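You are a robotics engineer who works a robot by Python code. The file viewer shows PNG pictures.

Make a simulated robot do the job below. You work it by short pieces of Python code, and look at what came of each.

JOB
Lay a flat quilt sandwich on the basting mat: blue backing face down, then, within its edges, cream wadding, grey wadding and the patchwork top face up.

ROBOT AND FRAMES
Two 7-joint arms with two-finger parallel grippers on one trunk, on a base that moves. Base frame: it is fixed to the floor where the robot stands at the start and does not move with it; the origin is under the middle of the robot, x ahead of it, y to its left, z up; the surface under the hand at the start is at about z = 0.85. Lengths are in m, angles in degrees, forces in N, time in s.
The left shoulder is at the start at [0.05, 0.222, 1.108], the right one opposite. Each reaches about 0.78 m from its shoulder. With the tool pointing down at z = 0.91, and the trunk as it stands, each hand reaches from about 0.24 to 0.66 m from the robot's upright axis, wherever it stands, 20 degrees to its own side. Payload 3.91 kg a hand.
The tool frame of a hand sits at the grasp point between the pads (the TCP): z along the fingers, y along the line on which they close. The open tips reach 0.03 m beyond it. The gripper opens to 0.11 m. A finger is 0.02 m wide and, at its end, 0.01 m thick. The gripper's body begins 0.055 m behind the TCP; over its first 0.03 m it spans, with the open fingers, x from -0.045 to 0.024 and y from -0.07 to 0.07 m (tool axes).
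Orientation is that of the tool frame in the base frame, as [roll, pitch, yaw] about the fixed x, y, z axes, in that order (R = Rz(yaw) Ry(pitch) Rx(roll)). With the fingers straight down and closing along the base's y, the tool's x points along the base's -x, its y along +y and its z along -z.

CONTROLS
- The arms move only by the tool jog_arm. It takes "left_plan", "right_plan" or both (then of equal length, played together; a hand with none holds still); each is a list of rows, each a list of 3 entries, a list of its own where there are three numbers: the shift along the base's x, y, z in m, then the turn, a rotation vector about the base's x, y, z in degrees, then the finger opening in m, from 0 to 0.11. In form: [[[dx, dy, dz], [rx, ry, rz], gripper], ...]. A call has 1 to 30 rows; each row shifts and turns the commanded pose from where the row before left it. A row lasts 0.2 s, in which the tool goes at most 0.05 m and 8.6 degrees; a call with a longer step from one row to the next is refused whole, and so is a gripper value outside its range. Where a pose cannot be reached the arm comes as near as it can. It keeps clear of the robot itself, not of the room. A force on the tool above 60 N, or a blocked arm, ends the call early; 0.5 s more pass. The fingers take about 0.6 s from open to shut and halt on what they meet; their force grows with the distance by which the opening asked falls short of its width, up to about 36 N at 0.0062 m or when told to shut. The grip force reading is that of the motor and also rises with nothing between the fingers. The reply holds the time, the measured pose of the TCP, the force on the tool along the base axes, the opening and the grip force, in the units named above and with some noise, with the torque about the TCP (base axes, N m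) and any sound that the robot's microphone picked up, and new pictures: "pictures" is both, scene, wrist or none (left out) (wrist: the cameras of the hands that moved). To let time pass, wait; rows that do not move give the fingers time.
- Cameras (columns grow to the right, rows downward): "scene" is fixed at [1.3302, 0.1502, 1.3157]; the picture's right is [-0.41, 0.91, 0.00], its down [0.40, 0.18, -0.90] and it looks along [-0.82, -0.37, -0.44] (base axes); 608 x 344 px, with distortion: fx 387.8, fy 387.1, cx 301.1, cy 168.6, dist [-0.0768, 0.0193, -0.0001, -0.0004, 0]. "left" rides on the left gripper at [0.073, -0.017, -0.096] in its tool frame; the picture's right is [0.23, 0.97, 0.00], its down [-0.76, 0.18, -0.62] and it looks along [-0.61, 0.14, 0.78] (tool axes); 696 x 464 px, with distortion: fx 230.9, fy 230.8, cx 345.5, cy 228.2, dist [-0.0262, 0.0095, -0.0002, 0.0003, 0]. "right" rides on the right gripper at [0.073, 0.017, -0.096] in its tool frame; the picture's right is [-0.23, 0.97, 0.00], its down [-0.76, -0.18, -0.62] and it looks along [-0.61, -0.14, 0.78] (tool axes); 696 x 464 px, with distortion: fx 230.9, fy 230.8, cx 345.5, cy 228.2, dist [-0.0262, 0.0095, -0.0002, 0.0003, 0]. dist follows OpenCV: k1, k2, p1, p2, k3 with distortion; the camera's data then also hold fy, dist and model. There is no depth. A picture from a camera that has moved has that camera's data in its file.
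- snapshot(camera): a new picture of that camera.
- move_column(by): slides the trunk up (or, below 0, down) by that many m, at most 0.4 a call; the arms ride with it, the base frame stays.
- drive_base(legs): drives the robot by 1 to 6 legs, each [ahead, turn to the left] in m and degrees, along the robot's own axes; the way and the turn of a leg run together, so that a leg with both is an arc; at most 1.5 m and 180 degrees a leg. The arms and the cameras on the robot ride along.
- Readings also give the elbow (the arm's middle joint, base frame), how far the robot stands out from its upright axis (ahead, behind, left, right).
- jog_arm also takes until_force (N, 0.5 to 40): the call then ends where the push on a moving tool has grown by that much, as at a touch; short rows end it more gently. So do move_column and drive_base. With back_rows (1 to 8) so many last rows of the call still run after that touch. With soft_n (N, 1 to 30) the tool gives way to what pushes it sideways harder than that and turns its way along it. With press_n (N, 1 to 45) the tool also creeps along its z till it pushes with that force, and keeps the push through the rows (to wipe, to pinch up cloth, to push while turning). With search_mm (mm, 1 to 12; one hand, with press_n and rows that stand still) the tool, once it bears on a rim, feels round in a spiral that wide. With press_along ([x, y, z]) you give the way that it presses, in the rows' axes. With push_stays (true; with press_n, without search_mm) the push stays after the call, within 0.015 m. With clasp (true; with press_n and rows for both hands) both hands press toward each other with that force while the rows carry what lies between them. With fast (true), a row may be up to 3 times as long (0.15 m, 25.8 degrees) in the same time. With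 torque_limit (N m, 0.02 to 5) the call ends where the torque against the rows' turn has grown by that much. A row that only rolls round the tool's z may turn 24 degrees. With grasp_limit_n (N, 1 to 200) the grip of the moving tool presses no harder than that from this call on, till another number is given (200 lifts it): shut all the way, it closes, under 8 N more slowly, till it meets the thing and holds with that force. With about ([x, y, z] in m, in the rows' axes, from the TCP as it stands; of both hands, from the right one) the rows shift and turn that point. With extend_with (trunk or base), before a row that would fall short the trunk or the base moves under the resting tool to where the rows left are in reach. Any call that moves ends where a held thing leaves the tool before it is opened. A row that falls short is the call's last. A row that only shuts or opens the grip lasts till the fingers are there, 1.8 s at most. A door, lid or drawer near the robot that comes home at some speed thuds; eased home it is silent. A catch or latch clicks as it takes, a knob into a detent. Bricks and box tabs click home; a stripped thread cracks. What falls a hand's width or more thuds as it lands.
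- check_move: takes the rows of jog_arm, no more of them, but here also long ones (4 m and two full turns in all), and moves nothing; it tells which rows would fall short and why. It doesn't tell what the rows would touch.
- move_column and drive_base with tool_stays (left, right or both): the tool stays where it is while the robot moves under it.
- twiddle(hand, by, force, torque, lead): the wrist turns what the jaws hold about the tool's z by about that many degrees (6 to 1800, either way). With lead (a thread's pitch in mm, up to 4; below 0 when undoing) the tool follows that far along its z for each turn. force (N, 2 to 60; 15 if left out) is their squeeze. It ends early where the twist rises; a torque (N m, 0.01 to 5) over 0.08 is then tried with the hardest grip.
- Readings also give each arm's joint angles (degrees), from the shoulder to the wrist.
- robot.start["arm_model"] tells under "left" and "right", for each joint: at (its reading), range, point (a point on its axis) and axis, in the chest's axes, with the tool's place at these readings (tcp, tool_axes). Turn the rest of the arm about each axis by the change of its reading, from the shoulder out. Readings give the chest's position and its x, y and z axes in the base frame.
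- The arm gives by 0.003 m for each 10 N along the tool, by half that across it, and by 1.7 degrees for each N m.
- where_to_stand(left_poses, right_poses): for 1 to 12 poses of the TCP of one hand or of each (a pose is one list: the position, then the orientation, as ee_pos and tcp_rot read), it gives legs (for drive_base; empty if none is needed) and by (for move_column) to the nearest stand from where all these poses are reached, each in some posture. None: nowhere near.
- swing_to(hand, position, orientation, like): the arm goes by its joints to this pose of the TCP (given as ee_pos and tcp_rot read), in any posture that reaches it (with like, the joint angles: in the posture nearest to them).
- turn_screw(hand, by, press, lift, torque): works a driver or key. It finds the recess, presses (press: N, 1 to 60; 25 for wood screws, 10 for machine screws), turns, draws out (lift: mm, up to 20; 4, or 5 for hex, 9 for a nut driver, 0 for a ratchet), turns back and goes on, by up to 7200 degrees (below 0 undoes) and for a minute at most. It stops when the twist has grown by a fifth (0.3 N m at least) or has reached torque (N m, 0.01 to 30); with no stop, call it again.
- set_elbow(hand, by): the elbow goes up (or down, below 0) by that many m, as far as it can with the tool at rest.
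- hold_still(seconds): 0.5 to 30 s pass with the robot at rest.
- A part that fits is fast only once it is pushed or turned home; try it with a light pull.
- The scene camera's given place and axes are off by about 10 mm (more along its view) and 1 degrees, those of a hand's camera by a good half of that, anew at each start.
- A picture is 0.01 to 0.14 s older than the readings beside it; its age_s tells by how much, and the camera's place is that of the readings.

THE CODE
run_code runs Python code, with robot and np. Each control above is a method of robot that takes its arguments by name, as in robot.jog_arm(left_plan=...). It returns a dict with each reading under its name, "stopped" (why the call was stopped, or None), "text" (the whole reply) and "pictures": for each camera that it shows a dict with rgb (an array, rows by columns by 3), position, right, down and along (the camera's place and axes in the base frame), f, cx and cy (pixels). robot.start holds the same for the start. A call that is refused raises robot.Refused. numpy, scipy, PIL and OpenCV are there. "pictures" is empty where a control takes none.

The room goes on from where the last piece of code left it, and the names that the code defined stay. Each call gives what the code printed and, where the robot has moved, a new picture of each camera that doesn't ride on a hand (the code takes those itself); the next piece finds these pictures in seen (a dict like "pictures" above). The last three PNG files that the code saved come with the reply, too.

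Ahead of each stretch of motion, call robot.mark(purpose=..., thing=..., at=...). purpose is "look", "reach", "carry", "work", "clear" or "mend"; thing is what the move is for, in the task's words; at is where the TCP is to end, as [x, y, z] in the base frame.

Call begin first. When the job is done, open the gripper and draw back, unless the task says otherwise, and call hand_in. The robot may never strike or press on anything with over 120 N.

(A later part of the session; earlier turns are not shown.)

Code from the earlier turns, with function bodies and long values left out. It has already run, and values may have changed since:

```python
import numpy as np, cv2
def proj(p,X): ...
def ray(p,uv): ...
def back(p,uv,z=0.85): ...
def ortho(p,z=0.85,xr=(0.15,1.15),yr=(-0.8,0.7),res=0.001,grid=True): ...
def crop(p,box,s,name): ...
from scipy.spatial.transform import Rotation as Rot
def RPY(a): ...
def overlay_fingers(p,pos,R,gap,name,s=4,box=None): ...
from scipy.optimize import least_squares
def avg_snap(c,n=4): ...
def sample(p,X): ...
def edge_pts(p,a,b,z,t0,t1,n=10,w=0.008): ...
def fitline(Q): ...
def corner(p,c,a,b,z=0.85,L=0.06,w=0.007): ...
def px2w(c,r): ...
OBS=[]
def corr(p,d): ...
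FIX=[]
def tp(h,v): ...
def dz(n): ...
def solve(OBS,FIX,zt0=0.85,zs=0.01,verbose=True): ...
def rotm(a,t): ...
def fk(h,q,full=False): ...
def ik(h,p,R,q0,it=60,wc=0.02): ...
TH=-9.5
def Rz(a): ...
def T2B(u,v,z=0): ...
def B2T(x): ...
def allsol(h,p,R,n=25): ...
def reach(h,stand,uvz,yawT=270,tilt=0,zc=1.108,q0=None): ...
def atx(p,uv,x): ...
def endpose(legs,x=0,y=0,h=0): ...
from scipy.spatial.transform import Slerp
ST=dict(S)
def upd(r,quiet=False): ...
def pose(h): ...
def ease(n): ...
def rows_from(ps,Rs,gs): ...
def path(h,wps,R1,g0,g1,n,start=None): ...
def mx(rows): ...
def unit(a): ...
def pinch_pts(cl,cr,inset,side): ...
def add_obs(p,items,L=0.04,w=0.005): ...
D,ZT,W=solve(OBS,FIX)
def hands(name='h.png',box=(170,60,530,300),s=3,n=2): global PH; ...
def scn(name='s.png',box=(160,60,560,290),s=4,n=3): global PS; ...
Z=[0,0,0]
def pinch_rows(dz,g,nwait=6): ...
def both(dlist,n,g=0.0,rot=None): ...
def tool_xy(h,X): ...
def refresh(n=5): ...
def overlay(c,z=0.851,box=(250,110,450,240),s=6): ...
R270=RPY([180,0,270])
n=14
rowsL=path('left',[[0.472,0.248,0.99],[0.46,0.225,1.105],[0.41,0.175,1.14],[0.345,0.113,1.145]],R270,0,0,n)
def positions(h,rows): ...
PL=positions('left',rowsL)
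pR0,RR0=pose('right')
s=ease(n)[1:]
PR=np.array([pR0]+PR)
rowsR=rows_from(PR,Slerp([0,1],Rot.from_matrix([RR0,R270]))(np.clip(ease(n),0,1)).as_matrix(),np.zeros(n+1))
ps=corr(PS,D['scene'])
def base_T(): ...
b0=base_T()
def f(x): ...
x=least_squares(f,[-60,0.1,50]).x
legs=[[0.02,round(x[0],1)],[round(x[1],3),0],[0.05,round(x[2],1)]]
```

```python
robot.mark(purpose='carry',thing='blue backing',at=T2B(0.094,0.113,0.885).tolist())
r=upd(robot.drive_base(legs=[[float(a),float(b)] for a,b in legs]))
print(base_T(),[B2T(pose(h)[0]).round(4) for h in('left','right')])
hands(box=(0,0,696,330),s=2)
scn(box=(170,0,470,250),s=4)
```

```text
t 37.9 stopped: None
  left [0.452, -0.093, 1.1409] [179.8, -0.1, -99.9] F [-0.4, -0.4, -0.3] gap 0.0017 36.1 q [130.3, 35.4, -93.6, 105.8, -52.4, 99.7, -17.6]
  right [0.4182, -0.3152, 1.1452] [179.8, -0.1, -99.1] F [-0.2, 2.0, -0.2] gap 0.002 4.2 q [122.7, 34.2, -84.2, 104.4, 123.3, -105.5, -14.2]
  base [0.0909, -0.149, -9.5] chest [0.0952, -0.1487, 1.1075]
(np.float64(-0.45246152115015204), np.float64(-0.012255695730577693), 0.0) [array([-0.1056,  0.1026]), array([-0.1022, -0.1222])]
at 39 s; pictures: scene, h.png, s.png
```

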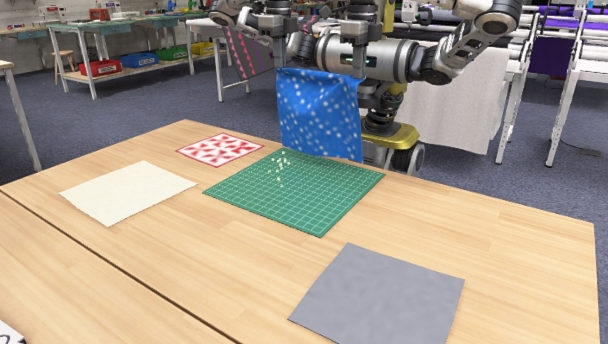

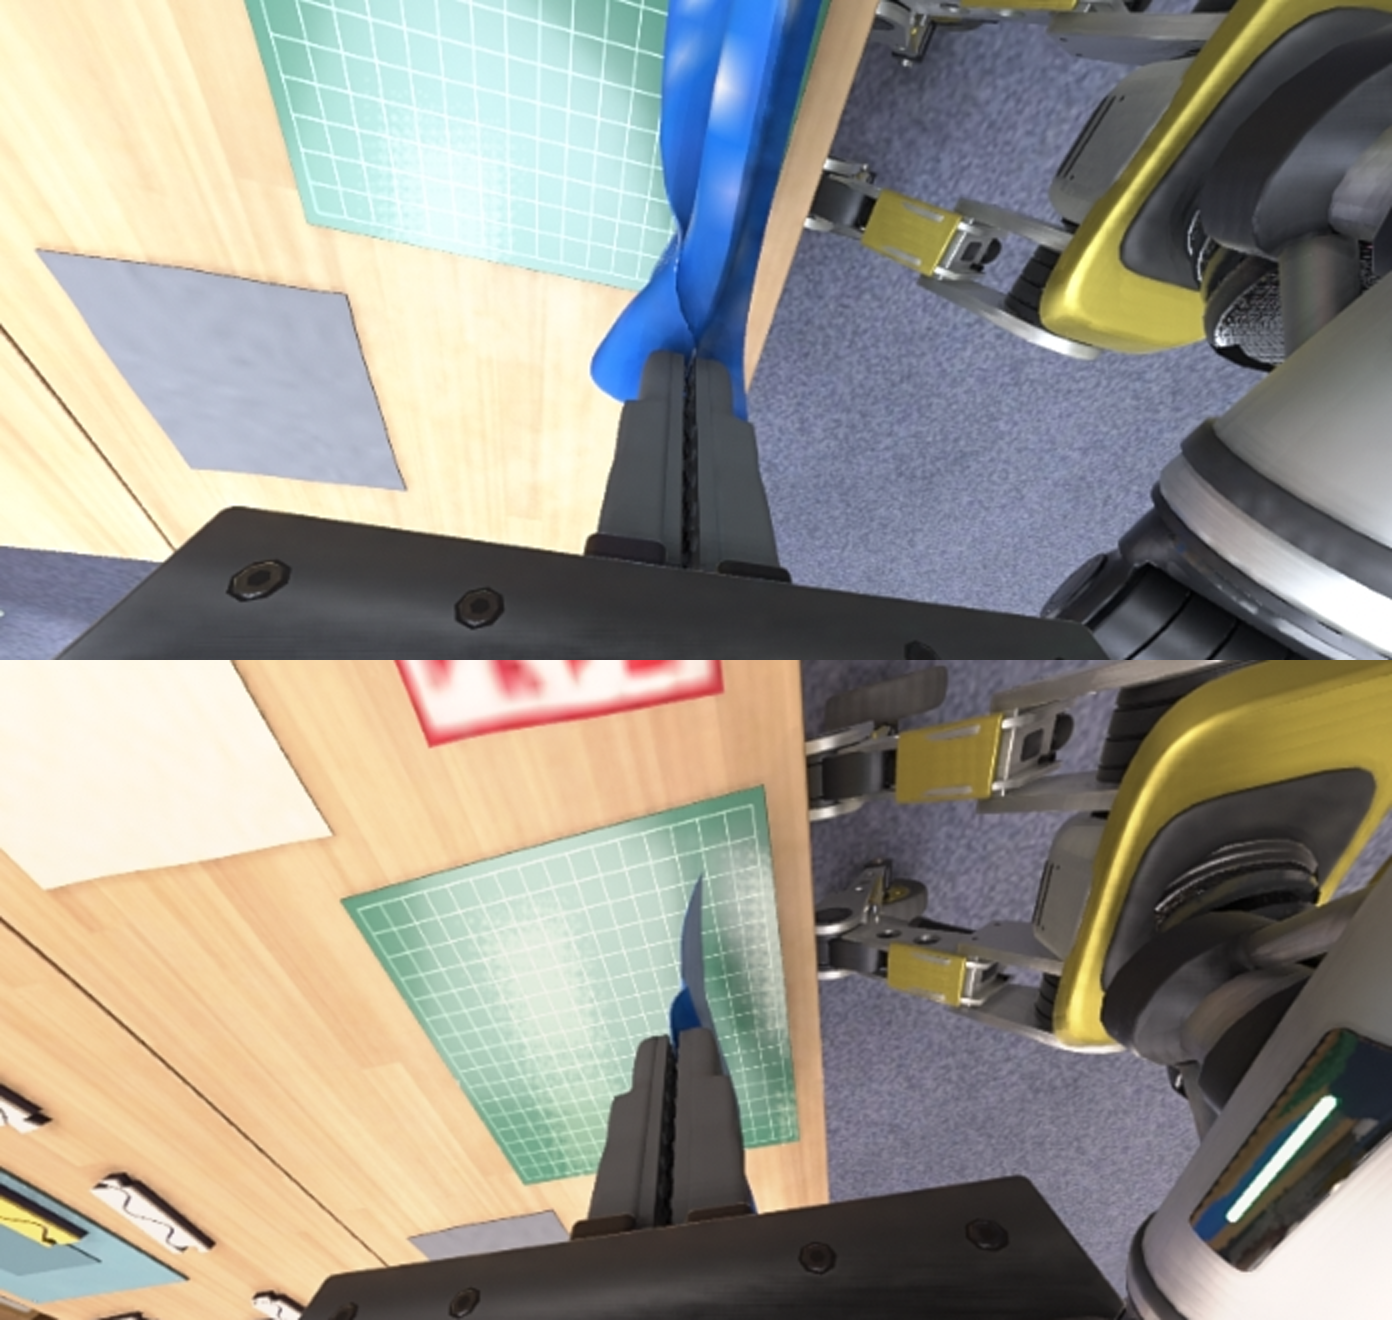

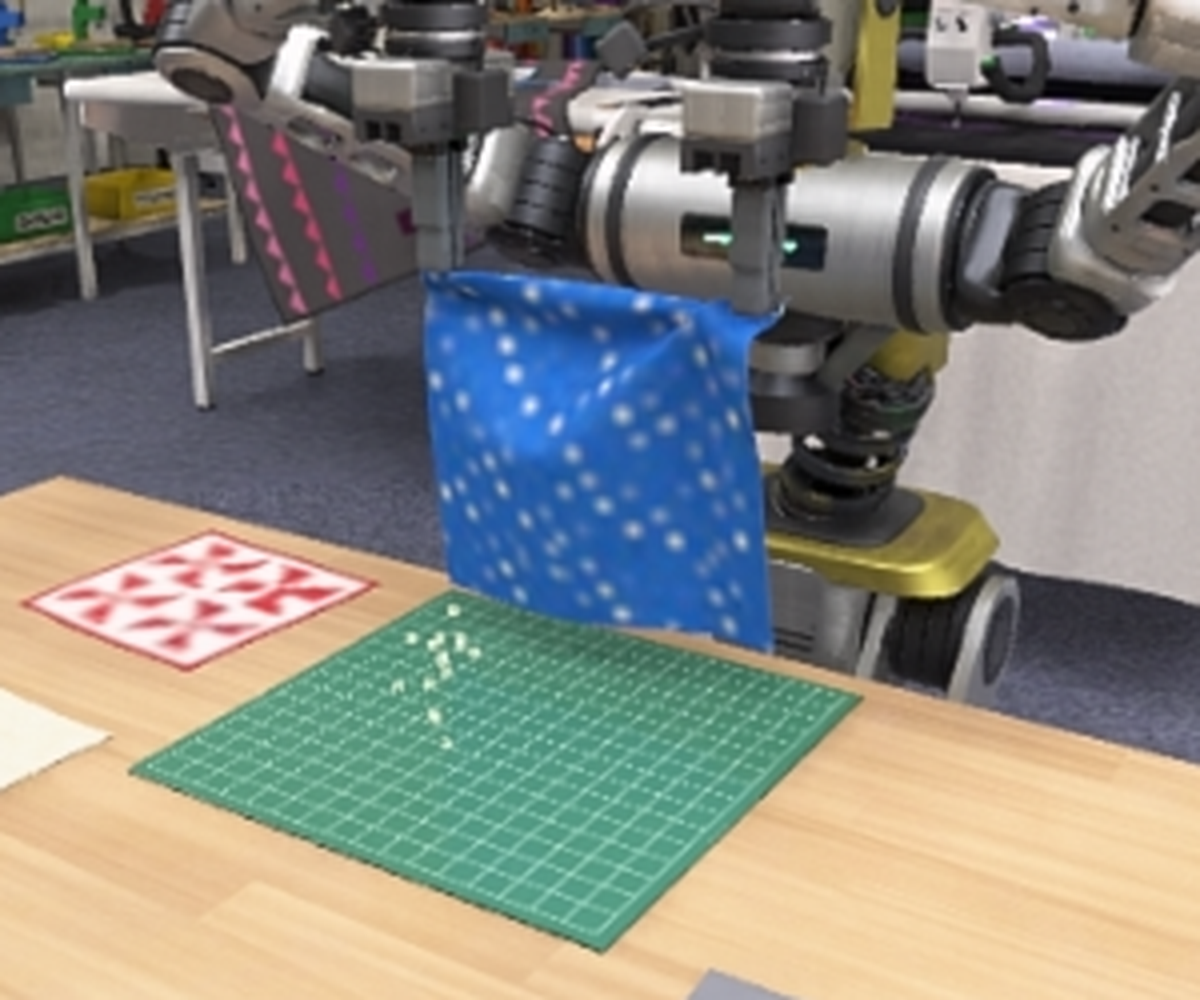

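```python
P2={'left':PH['left'],'right':PH['right']}
add_obs(P2['left'],[('mat',3),('grey',0),('grey',1),('grey',2),('grey',3)],w=0.008)
add_obs(P2['right'],[('mat',0),('mat',1),('mat',2),('mat',3),('cream',0),('top',0),('top',3)],w=0.007,L=0.035)
for h in('left','right'):
    pass
D,ZT,W=solve(OBS,FIX,0.850,0.0007)
for n in W: print(n,B2T(W[n]).round(4))
ps=corr(PS,D['scene'])
def atu(p,uv,u):
    d=ray(p,[uv])[0];n=Rz(TH)[:,0];t=(T2B(u,0)-p['position'])@n/(d@n);X=p['position']+d*t;return np.array([*B2T(X),X[2]]).round(4)
for uv in[(450,580),(772,652),(424,272),(783,315)]: print(atu(ps,(np.array(uv)+.5)/4-.5+[170,0],-0.107))
# hip corners, by the two hand cameras
def tri(obs):
    A=np.zeros((3,3));b=np.zeros(3)
    for p,uv in obs:
        d=ray(p,[uv])[0];M=np.eye(3)-np.outer(d,d);A+=M;b+=M@p['position']
    return np.linalg.solve(A,b)
ql,qr=corr(P2['left'],D['left']),corr(P2['right'],D['right'])
for z in(0.83,0.85):
    print(z,[(B2T(X)-base_T()[:2]).round(3) for X in back(ql,np.array([(1042,310),(1060,265),(1130,165),(1075,340),(1130,352)])/2,z)],[(B2T(X)-base_T()[:2]).round(3) for X in back(qr,np.array([(1058,370),(1100,170),(1145,80),(1230,15)])/2,z)])
```

```text
left mat 3 [-2.6 -0.4]
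left grey 0 [-2.4 -3.6]
left grey 1 [-2.4 -2.6]
left grey 2 [-5.7 -2.1]
left grey 3 [-4.7 -3. ]
right mat 0 [-0.7 -2.8]
right mat 1 [-0.2 -0.7]
right mat 2 [-2.8  0.1]
right mat 3 [-3.2 -1.9]
right cream 0 [-1.5 -0.3]
right top 0 [1.4 0.4]
right top 3 [-0.9 -1. ]
scene [-1.4 -3.5 -1.8] [-0.06  0.6   0.43]
left [2.  0.5 8.8] [-0.41 -0.08  0.51]
right [ 1.4 -2.2 -4.7] [-0.4   0.52 -0.03]
zt 0.8486 res [-0.5  0.3 -0.4 -0.3  0.6 -0.  -0.1 -0.   0.4  0.9  0.   0.1  0.1  0.1
  1.4  0.3  1.9  0.1  0.4  0.7 -0.1  0.2 -0.8 -0.3  0.1  0.5  0.  -0.
 -0.  -0.   0.  -0.   0.  -0.2 -0.3 -0.1 -0.2 -0.4 -0.1  0.1 -0.  -0.1
  0.3 -0.2  1.2  1.1 -0.  -0.2 -0.1  0.   1.8 -0.4 -0.2  0.1 -0.3  0.6
 -0.6  0.2  0.6  0.5 -0.3 -0.2  0.2  0.6  0.1 -0.6  0.2  1.5 -0.2  0.1
  0.  -0.1 -0.5 -0.1  0.5 -1.  -0.2 -0.8  0.3 -0.2  0.8 -0.5  0.1  0.2
  0.  -0.1  0.2  0.2  0.1  0.7 -0.2  0.4  0.  -0.  -0.4 -0.1 -0.1  0.4
 -0.4  0.1 -0.3 -0.3  0.   0.   0.6 -0.5  0.2  0.4  0.6 -2.4 -0.7 -0.9
 -0.5  0.4 -1.2  0.6  0.6 -0.   1.4  0.6 -1.8 -0.5 -2.   0.9 -0.1 -0.8
  0.2  0.5 -0.3 -0.3 -0.8 -0.6]
back0 [-0.1784  0.4727]
back1 [-0.1712  0.2026]
back2 [0.0992 0.2089]
back3 [0.09   0.4793]
cream0 [ 0.1452 -0.2086]
cream1 [ 0.1307 -0.4507]
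cream2 [ 0.3724 -0.4679]
cream3 [ 0.3878 -0.2269]
grey0 [0.1392 0.4447]
grey1 [0.1532 0.2207]
grey2 [0.3785 0.233 ]
grey3 [0.3656 0.4575]
mat0 [-0.1688  0.1711]
mat1 [-0.1685 -0.1696]
mat2 [ 0.1716 -0.1696]
mat3 [0.1712 0.17  ]
top0 [-0.1478 -0.2227]
top1 [-0.1648 -0.4185]
top2 [ 0.0285 -0.4343]
top3 [ 0.0484 -0.2385]
[-0.107  -0.1236  0.8892]
[-0.107   0.1286  0.8973]
[-0.107  -0.1387  1.1074]
[-0.107   0.1203  1.1117]
0.83 [array([0.013, 0.13 ]), array([0.024, 0.092]), array([0.024, 0.018]), array([-0.038,  0.148]), array([-0.1  ,  0.148])] [array([0.013, 0.111]), array([ 0.028, -0.071]), array([ 0.016, -0.123]), array([-0.024, -0.147])]
0.85 [array([0.03 , 0.126]), array([0.041, 0.09 ]), array([0.04 , 0.019]), array([-0.018,  0.143]), array([-0.077,  0.143])] [array([0.028, 0.096]), array([ 0.043, -0.077]), array([ 0.031, -0.126]), array([-0.007, -0.149])]
at 39 s; pictures: none, as the robot has not moved
```

```python
def B2T3(p): return np.array([*B2T(p),p[2]])
def Rtool(yawT,tilt):  # tilt>0: fingers point away from the robot
    return Rz(TH)@rotm([0,1,0],np.radians(-tilt))@RPY([180,0,yawT])
def tipT(h):
    p,R=pose(h);return B2T3(p+0.03*R[:,2])
def traj(keys,n):
    """keys: {hand:[(u,v,z,yaw,tilt),...]} of the fingertips in the table frame; common timing"""
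    K={}
    for h in keys:
        p,R=pose(h);Rt=Rz(-TH)@R;z=Rt[:,2];tilt=np.degrees(np.arctan2(z[0],-z[2]))
        x=(rotm([0,1,0],np.radians(tilt))@Rt)[:,0];yaw=np.degrees(np.arctan2(x[1],x[0]))%360
        K[h]=np.array([[*tipT(h),yaw,tilt]]+[list(k) for k in keys[h]],float)
    seg=np.max([np.linalg.norm(np.diff(k[:,:3],axis=0),axis=1)+0.002*np.linalg.norm(np.diff(k[:,3:],axis=0),axis=1) for k in K.values()],0)+1e-5
    d=np.concatenate([[0],np.cumsum(seg)]);d/=d[-1];s=np.clip(ease(n),0,1);out={}
    from scipy.interpolate import PchipInterpolator
    for h,k in K.items():
        X=PchipInterpolator(d,k)(s)
        Rs=[Rtool(x[3],x[4]) for x in X];ps=[T2B(*x[:3])-0.03*R[:,2] for x,R in zip(X,Rs)]
        ps[0],Rs[0]=pose(h)
        out[h]=(ps,Rs)
    return out
def plans(tr,g0=0,g1=None,f=1.3):
    out={}
    for h,(ps,Rs) in tr.items():
        n=len(ps)-1;gs=np.full(n+1,g0,float) if g1 is None else g0+(g1-g0)*np.clip(np.arange(n+1)/n*f,0,1)
        out[h+'_plan']=rows_from(ps,Rs,gs)
    return out
ZM=0.853
base=[(-0.126,0.240,0,0),(-0.136,0.216,0,0),(-0.112,0.186,10,0),(-0.06,0.146,30,-3),(0.0,0.095,50,-7),(0.055,0.047,70,-12),(0.088,0.016,88,-15)]
dl=0.011;keys={'left':[],'right':[]}
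for u,hh,ph,t in base:
    ph=np.radians(ph)
    keys['right'].append((u,-0.1115,ZM+hh,270,t))
    keys['left'].append((u-dl*np.sin(ph),0.1105,ZM+hh-dl*np.cos(ph),270,t))
pl_=plans(traj(keys,22));print([mx(v) for v in pl_.values()])
print(robot.check_move(**pl_)['text'])
```

```text
[(np.float64(0.0204), np.float64(1.22)), (np.float64(0.0213), np.float64(1.22))]
every row is in reach
at 39 s; pictures: scene
```

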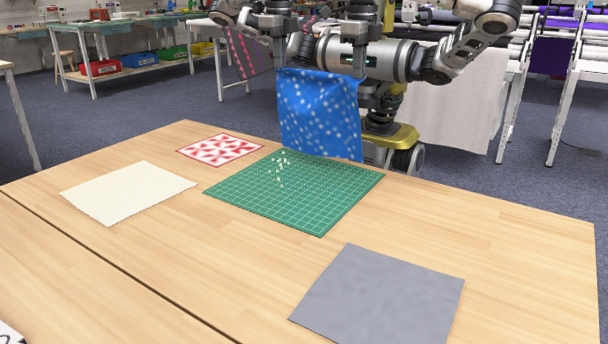

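```python
robot.mark(purpose='carry',thing='blue backing',at=T2B(0.085,0.11,0.897).tolist())
r=upd(robot.jog_arm(**{k:v[:12] for k,v in pl_.items()}))
print([tipT(h).round(4) for h in('left','right')])
hands(box=(0,0,696,330),s=2)
scn(box=(170,20,470,250),s=4)
```

```text
t 41.5 stopped: None
  left [0.5236, -0.0972, 0.9948] [174.9, -0.1, -99.7] F [-0.2, -0.1, -0.4] gap 0.0017 36.3 q [112.3, 34.2, -103.8, 101.6, -67.5, 87.7, -25.9]
  right [0.4943, -0.3173, 1.0031] [175.4, -0.1, -99.5] F [0.1, -0.7, -0.4] gap 0.002 4.3 q [105.5, 30.6, -94.0, 97.9, 107.9, -94.0, -22.7]
  base [0.0909, -0.149, -9.5] chest [0.095, -0.1485, 1.1074]
  >> left joints allow a turn about the tool's z of: [150.0, -220.0]
  >> right joints allow a turn about the tool's z of: [220.0, -150.0]
[array([-0.0369,  0.1102,  0.9649]), array([-0.0292, -0.1117,  0.9732])]
at 42 s; pictures: scene, h.png, s.png
```

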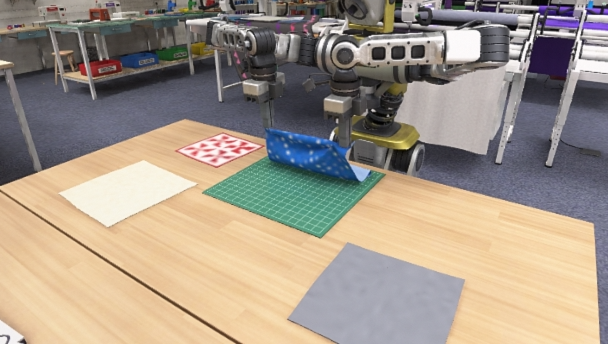

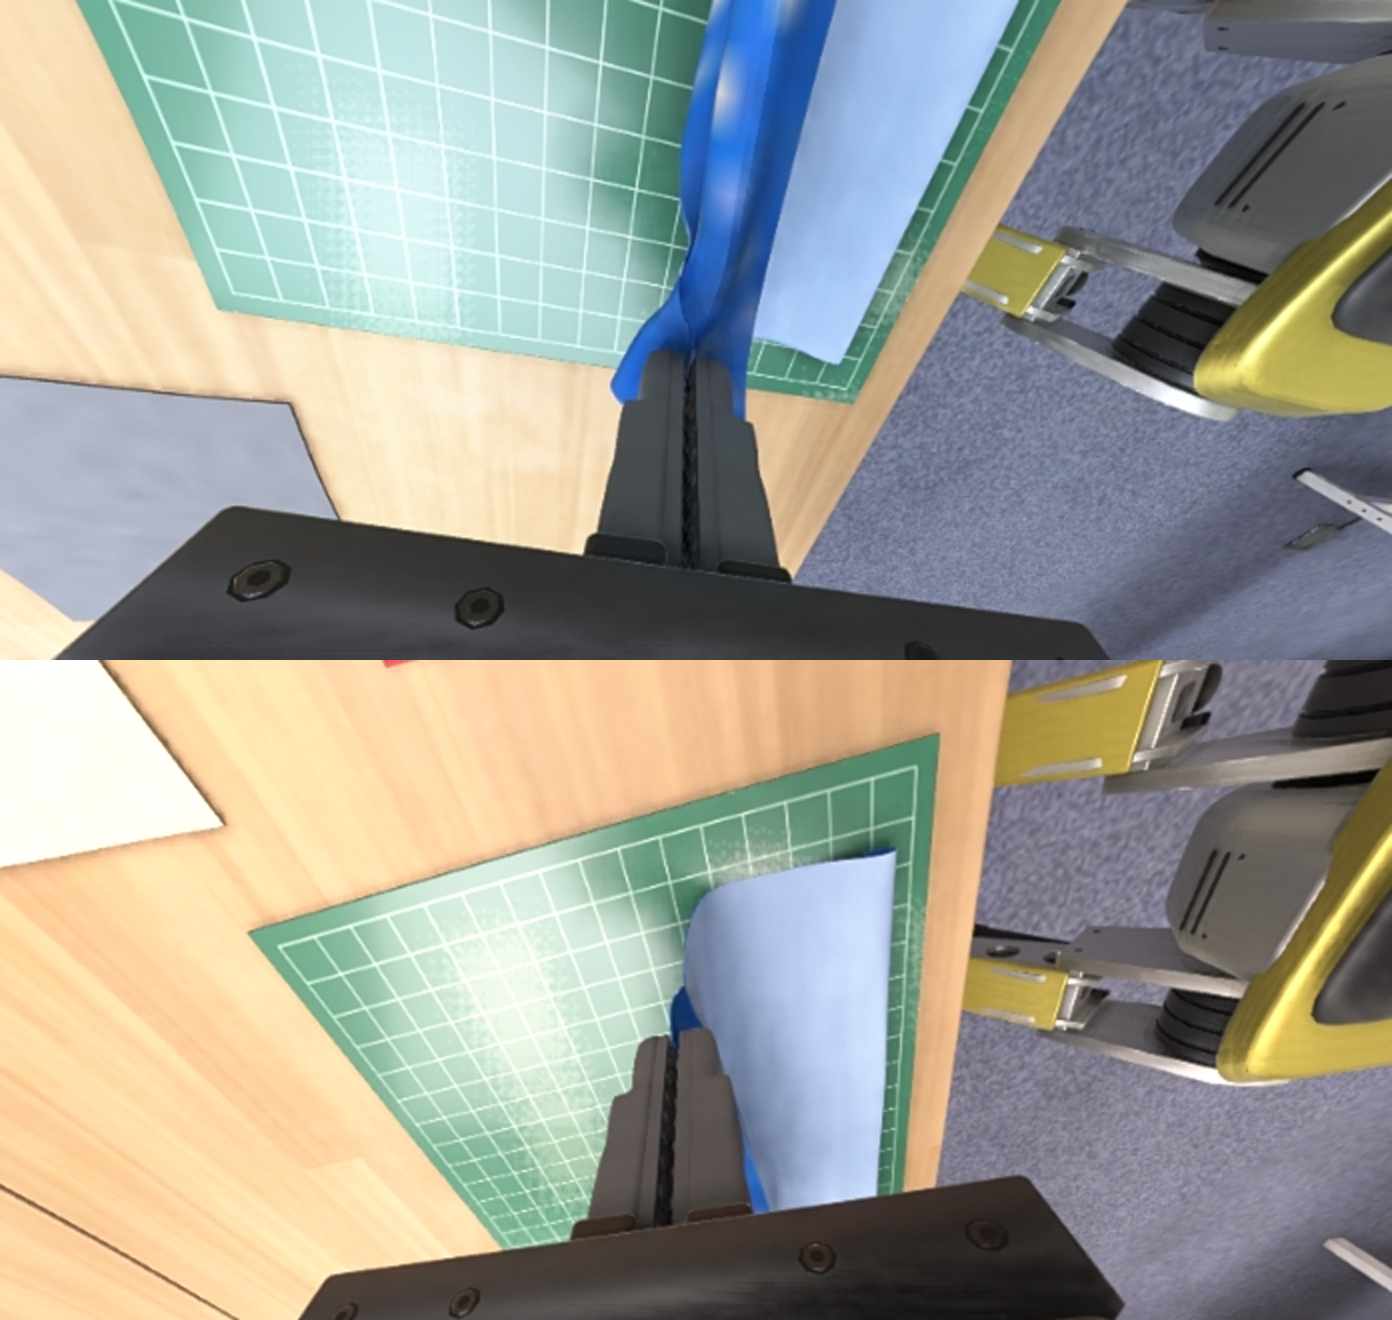

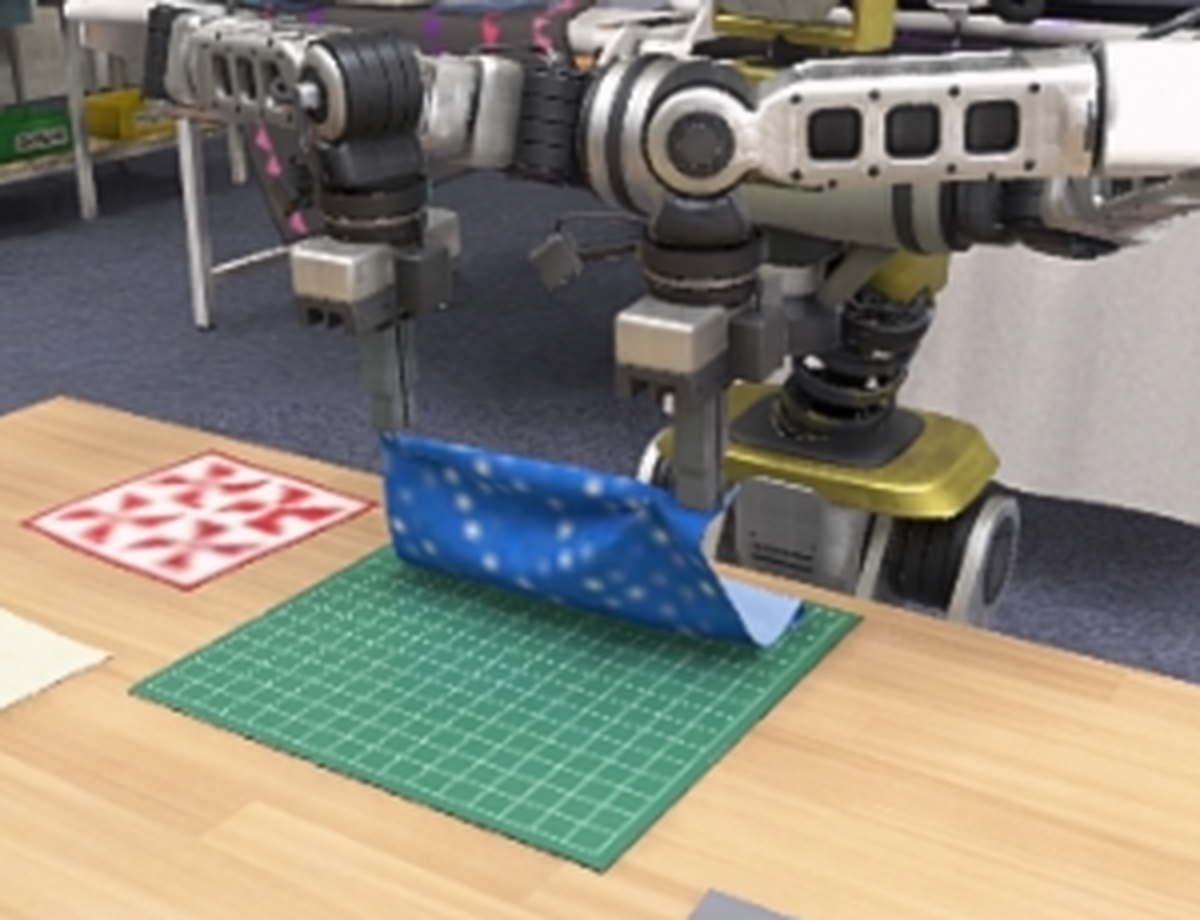

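```python
crop(PH['right'],(330,70,480,170),8,'a.png')
crop(PS,(335,150,395,195),16,'b.png')
ql,qr=corr(PH['left'],D['left']),corr(PH['right'],D['right'])
print([B2T(X).round(4) for X in back(qr,np.array([(894,192),(868,190),(880,500),(720,226)])/2,0.858)])
print([B2T(X).round(4) for X in back(ql,np.array([(838,364),(1010,5),(770,340)])/2,0.858)])
crop(PH['left'],(360,120,460,210),10,'c.png')
```

```text
[array([-0.1475, -0.1272]), array([-0.1348, -0.1311]), array([-0.146 ,  0.0847]), array([-0.0622, -0.1325])]
[array([-0.1421,  0.1434]), array([-0.1445, -0.0083]), array([-0.0985,  0.1364])]
at 42 s; pictures: a.png, b.png, c.png
```

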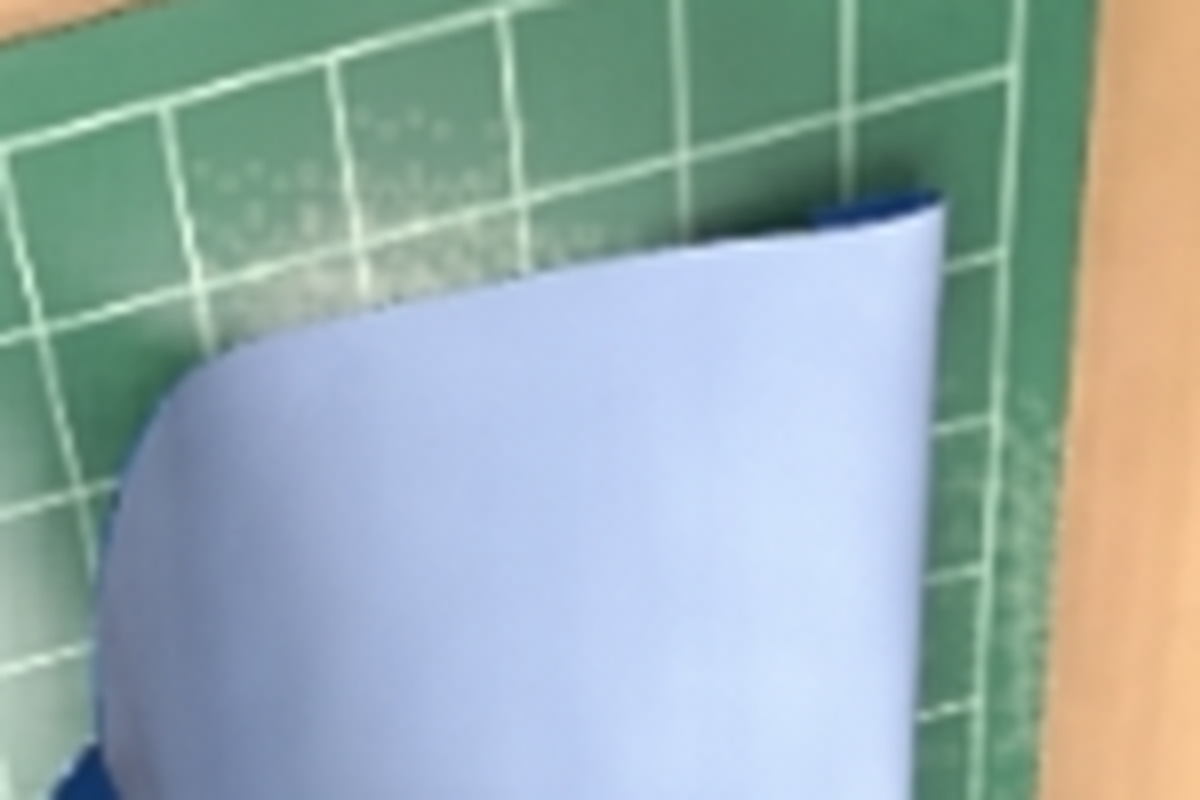

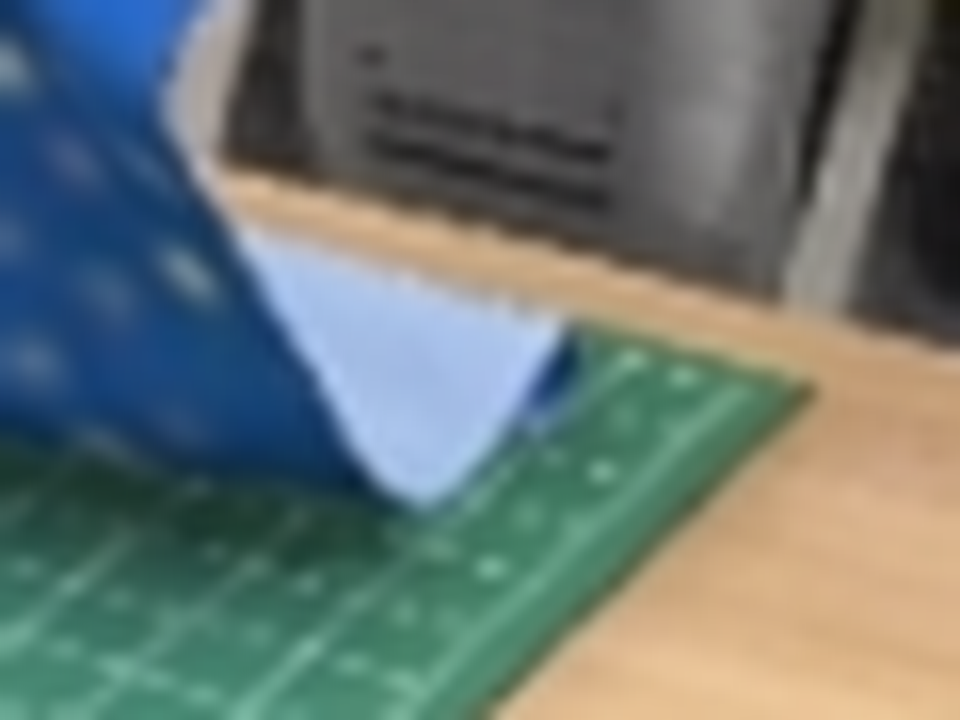

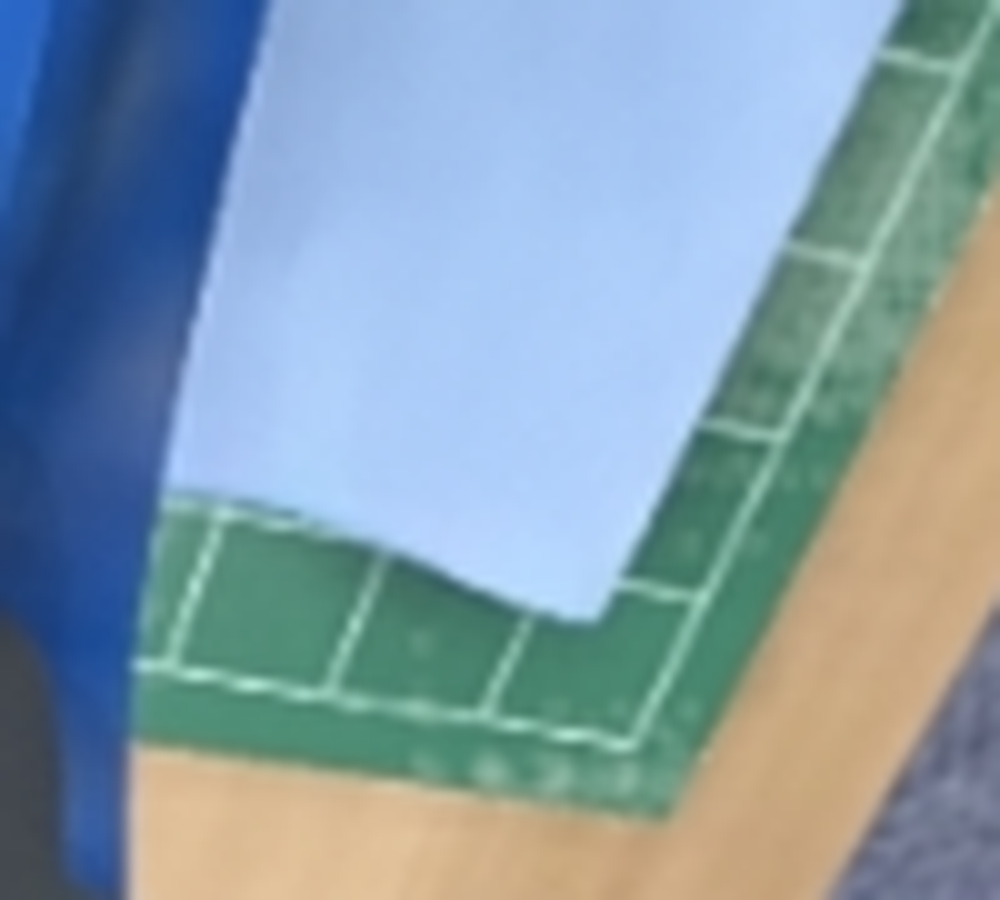

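```python
r=upd(robot.jog_arm(**{k:v[12:] for k,v in pl_.items()}))
print([tipT(h).round(4) for h in('left','right')])
hands(box=(0,0,696,330),s=2)
scn(box=(190,90,410,250),s=6)
```

```text
t 44.0 stopped: None
  left [0.6407, -0.1165, 0.8983] [164.9, 0.1, -99.6] F [0.4, -1.2, -0.8] gap 0.0017 35.5 q [94.4, 14.3, -106.5, 52.9, -68.2, 92.6, -53.6]
  right [0.6153, -0.3386, 0.8983] [165.2, 0.2, -99.6] F [0.2, 0.0, 0.3] gap 0.002 5.2 q [90.3, 9.1, -98.1, 44.6, 104.6, -96.6, -54.7]
  base [0.0909, -0.149, -9.5] chest [0.0953, -0.1481, 1.1086]
  >> left joints allow a turn about the tool's z of: [120.0, -230.0]
  >> right joints allow a turn about the tool's z of: [230.0, -110.0]
[array([0.0766, 0.1106, 0.8693]), array([ 0.0884, -0.1126,  0.8693])]
at 44 s; pictures: scene, h.png, s.png
```

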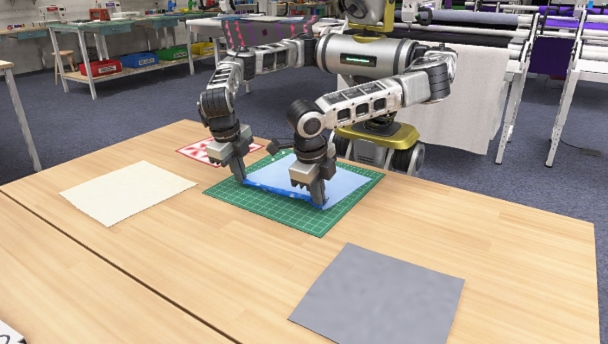

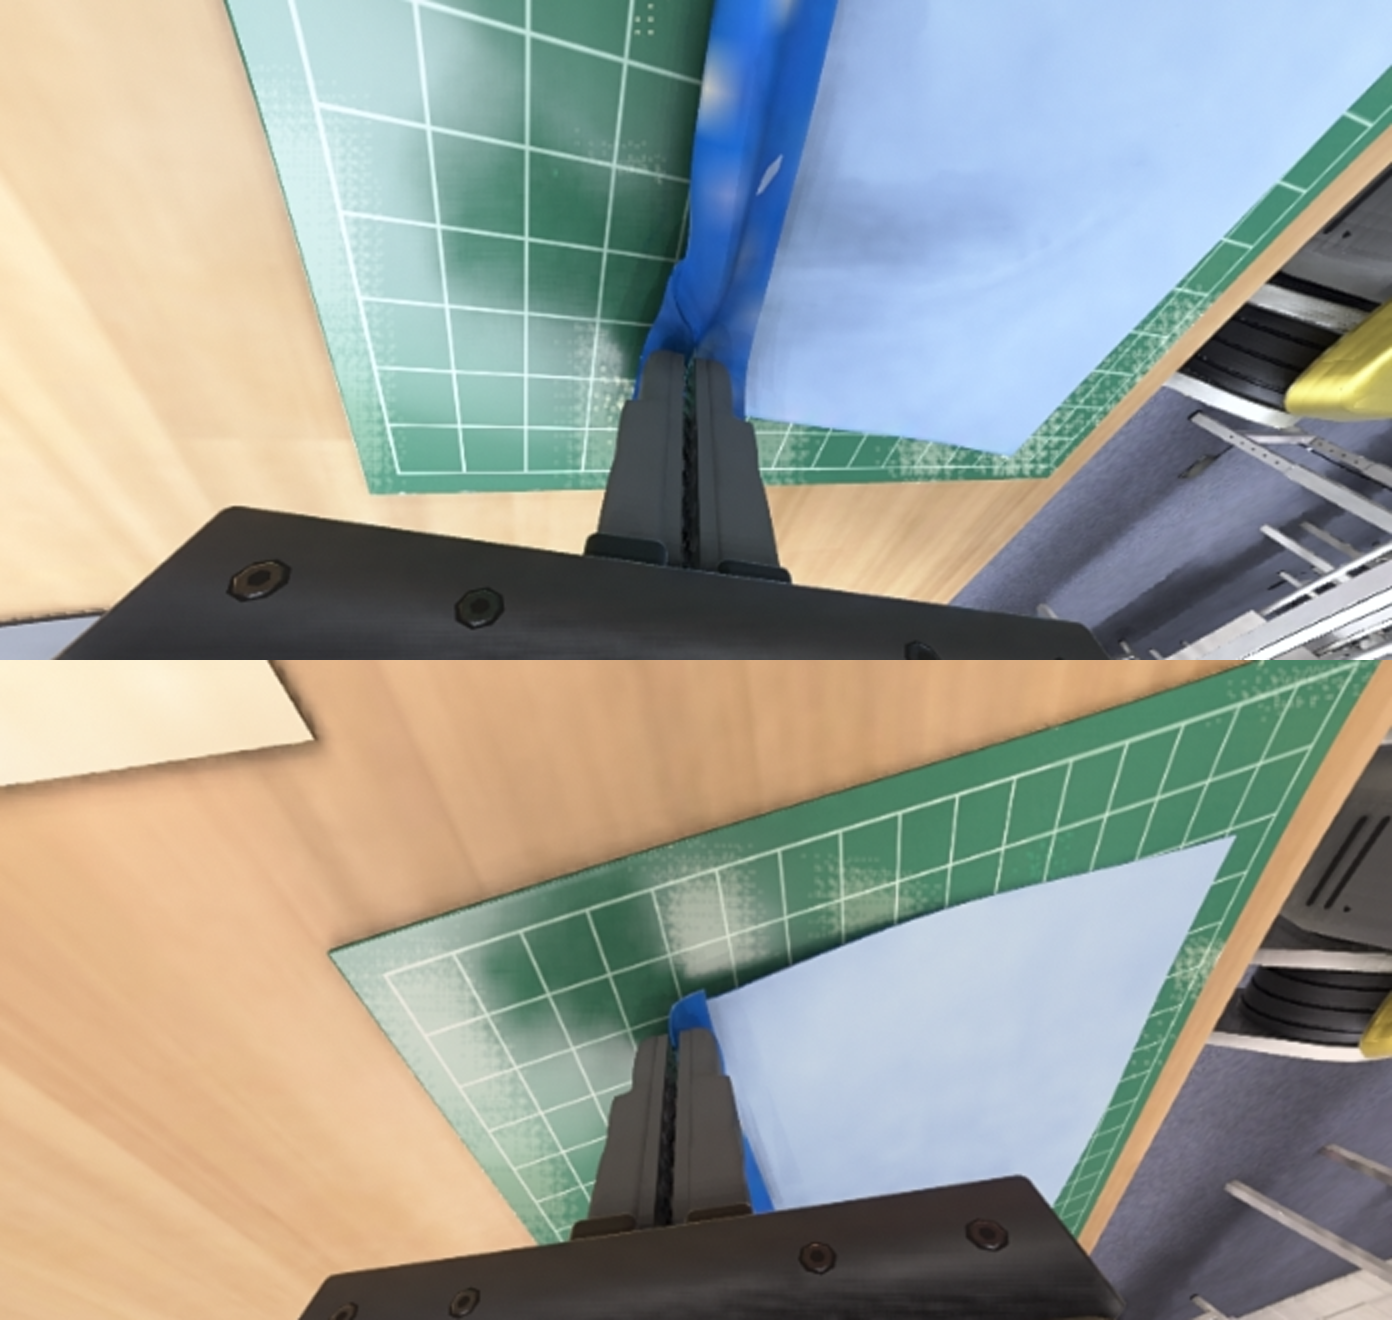

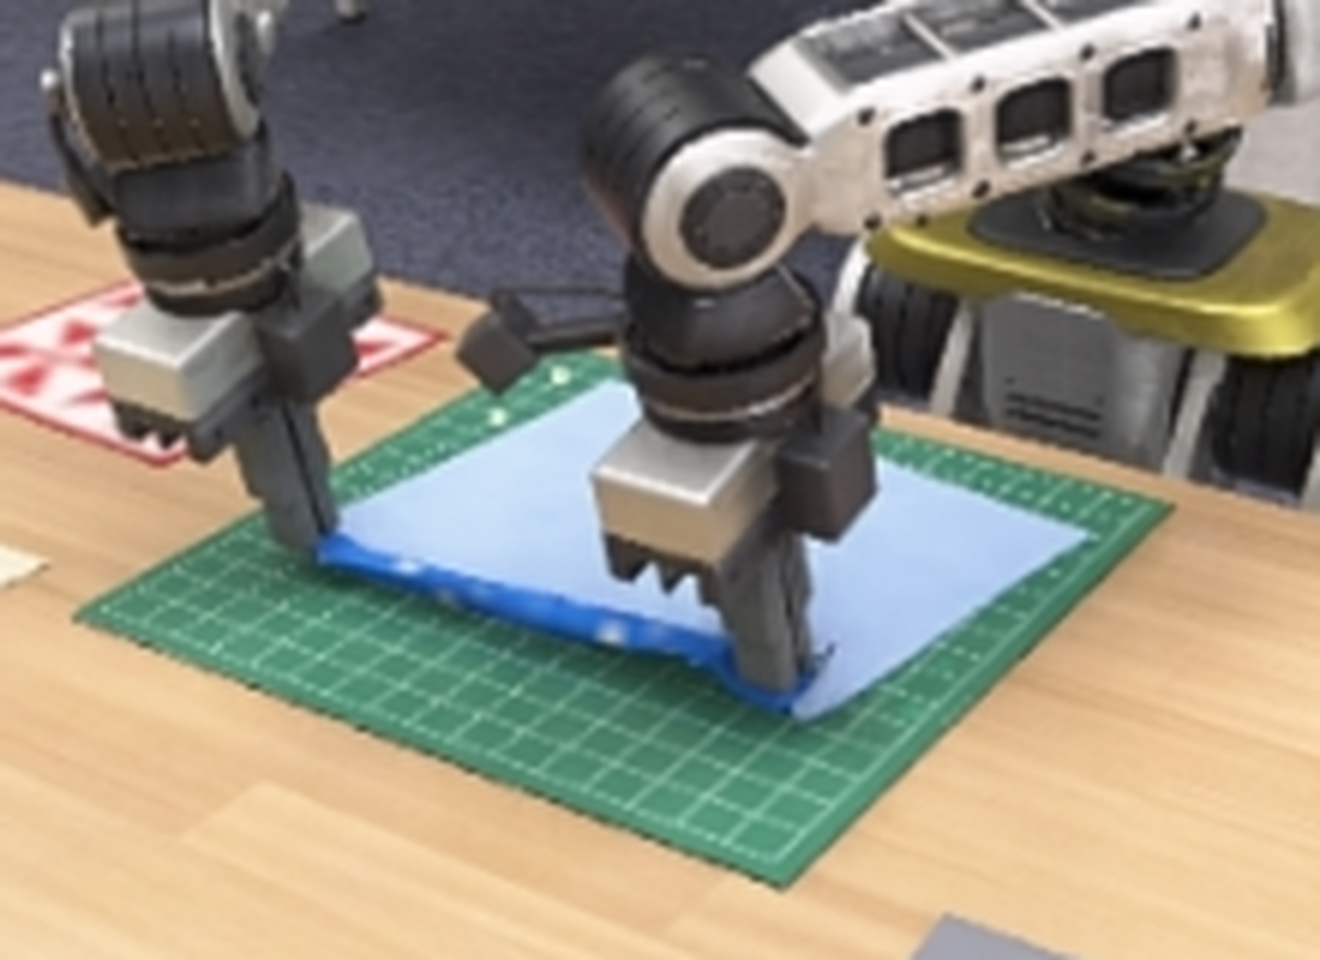

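```python
ql,qr=corr(PH['left'],D['left']),corr(PH['right'],D['right'])
print(B2T(back(qr,[(617.5,88)],0.853)[0]).round(4),B2T(back(ql,[(506,227.5)],0.853)[0]).round(4))
robot.mark(purpose='clear',thing='blue backing',at=T2B(0.08,0.11,0.97).tolist())
keys={h:[(tipT(h)[0]+0.006,tipT(h)[1],0.90,270,-10),(tipT(h)[0],tipT(h)[1],0.94,270,0)] for h in('left','right')}
pl_=plans(traj(keys,5),0.07)
pl_={k:[[Z,Z,0.07]]+v for k,v in pl_.items()}
print(robot.check_move(**pl_)['text'])
r=upd(robot.jog_arm(**pl_))
hands(box=(0,0,696,330),s=2)
scn(box=(190,90,410,250),s=6)
```

```text
[-0.1413 -0.1168] [-0.1181  0.1527]
every row is in reach
t 46.1 stopped: None
  left [0.6325, -0.1163, 0.9702] [180.0, -0.3, -99.3] F [0.5, -0.4, 0.7] gap 0.0697 0.0 q [106.9, 23.8, -106.7, 75.3, -72.5, 84.7, -41.4]
  right [0.6075, -0.3362, 0.9693] [180.0, -0.4, -99.5] F [0.3, 0.4, -0.2] gap 0.0697 0.2 q [101.8, 19.4, -99.4, 69.2, 102.0, -89.4, -41.3]
  base [0.0909, -0.149, -9.5] chest [0.0959, -0.1494, 1.1024]
  >> left joints allow a turn about the tool's z of: [130.0, -230.0]
  >> right joints allow a turn about the tool's z of: [230.0, -130.0]
at 46 s; pictures: scene, h.png, s.png
```

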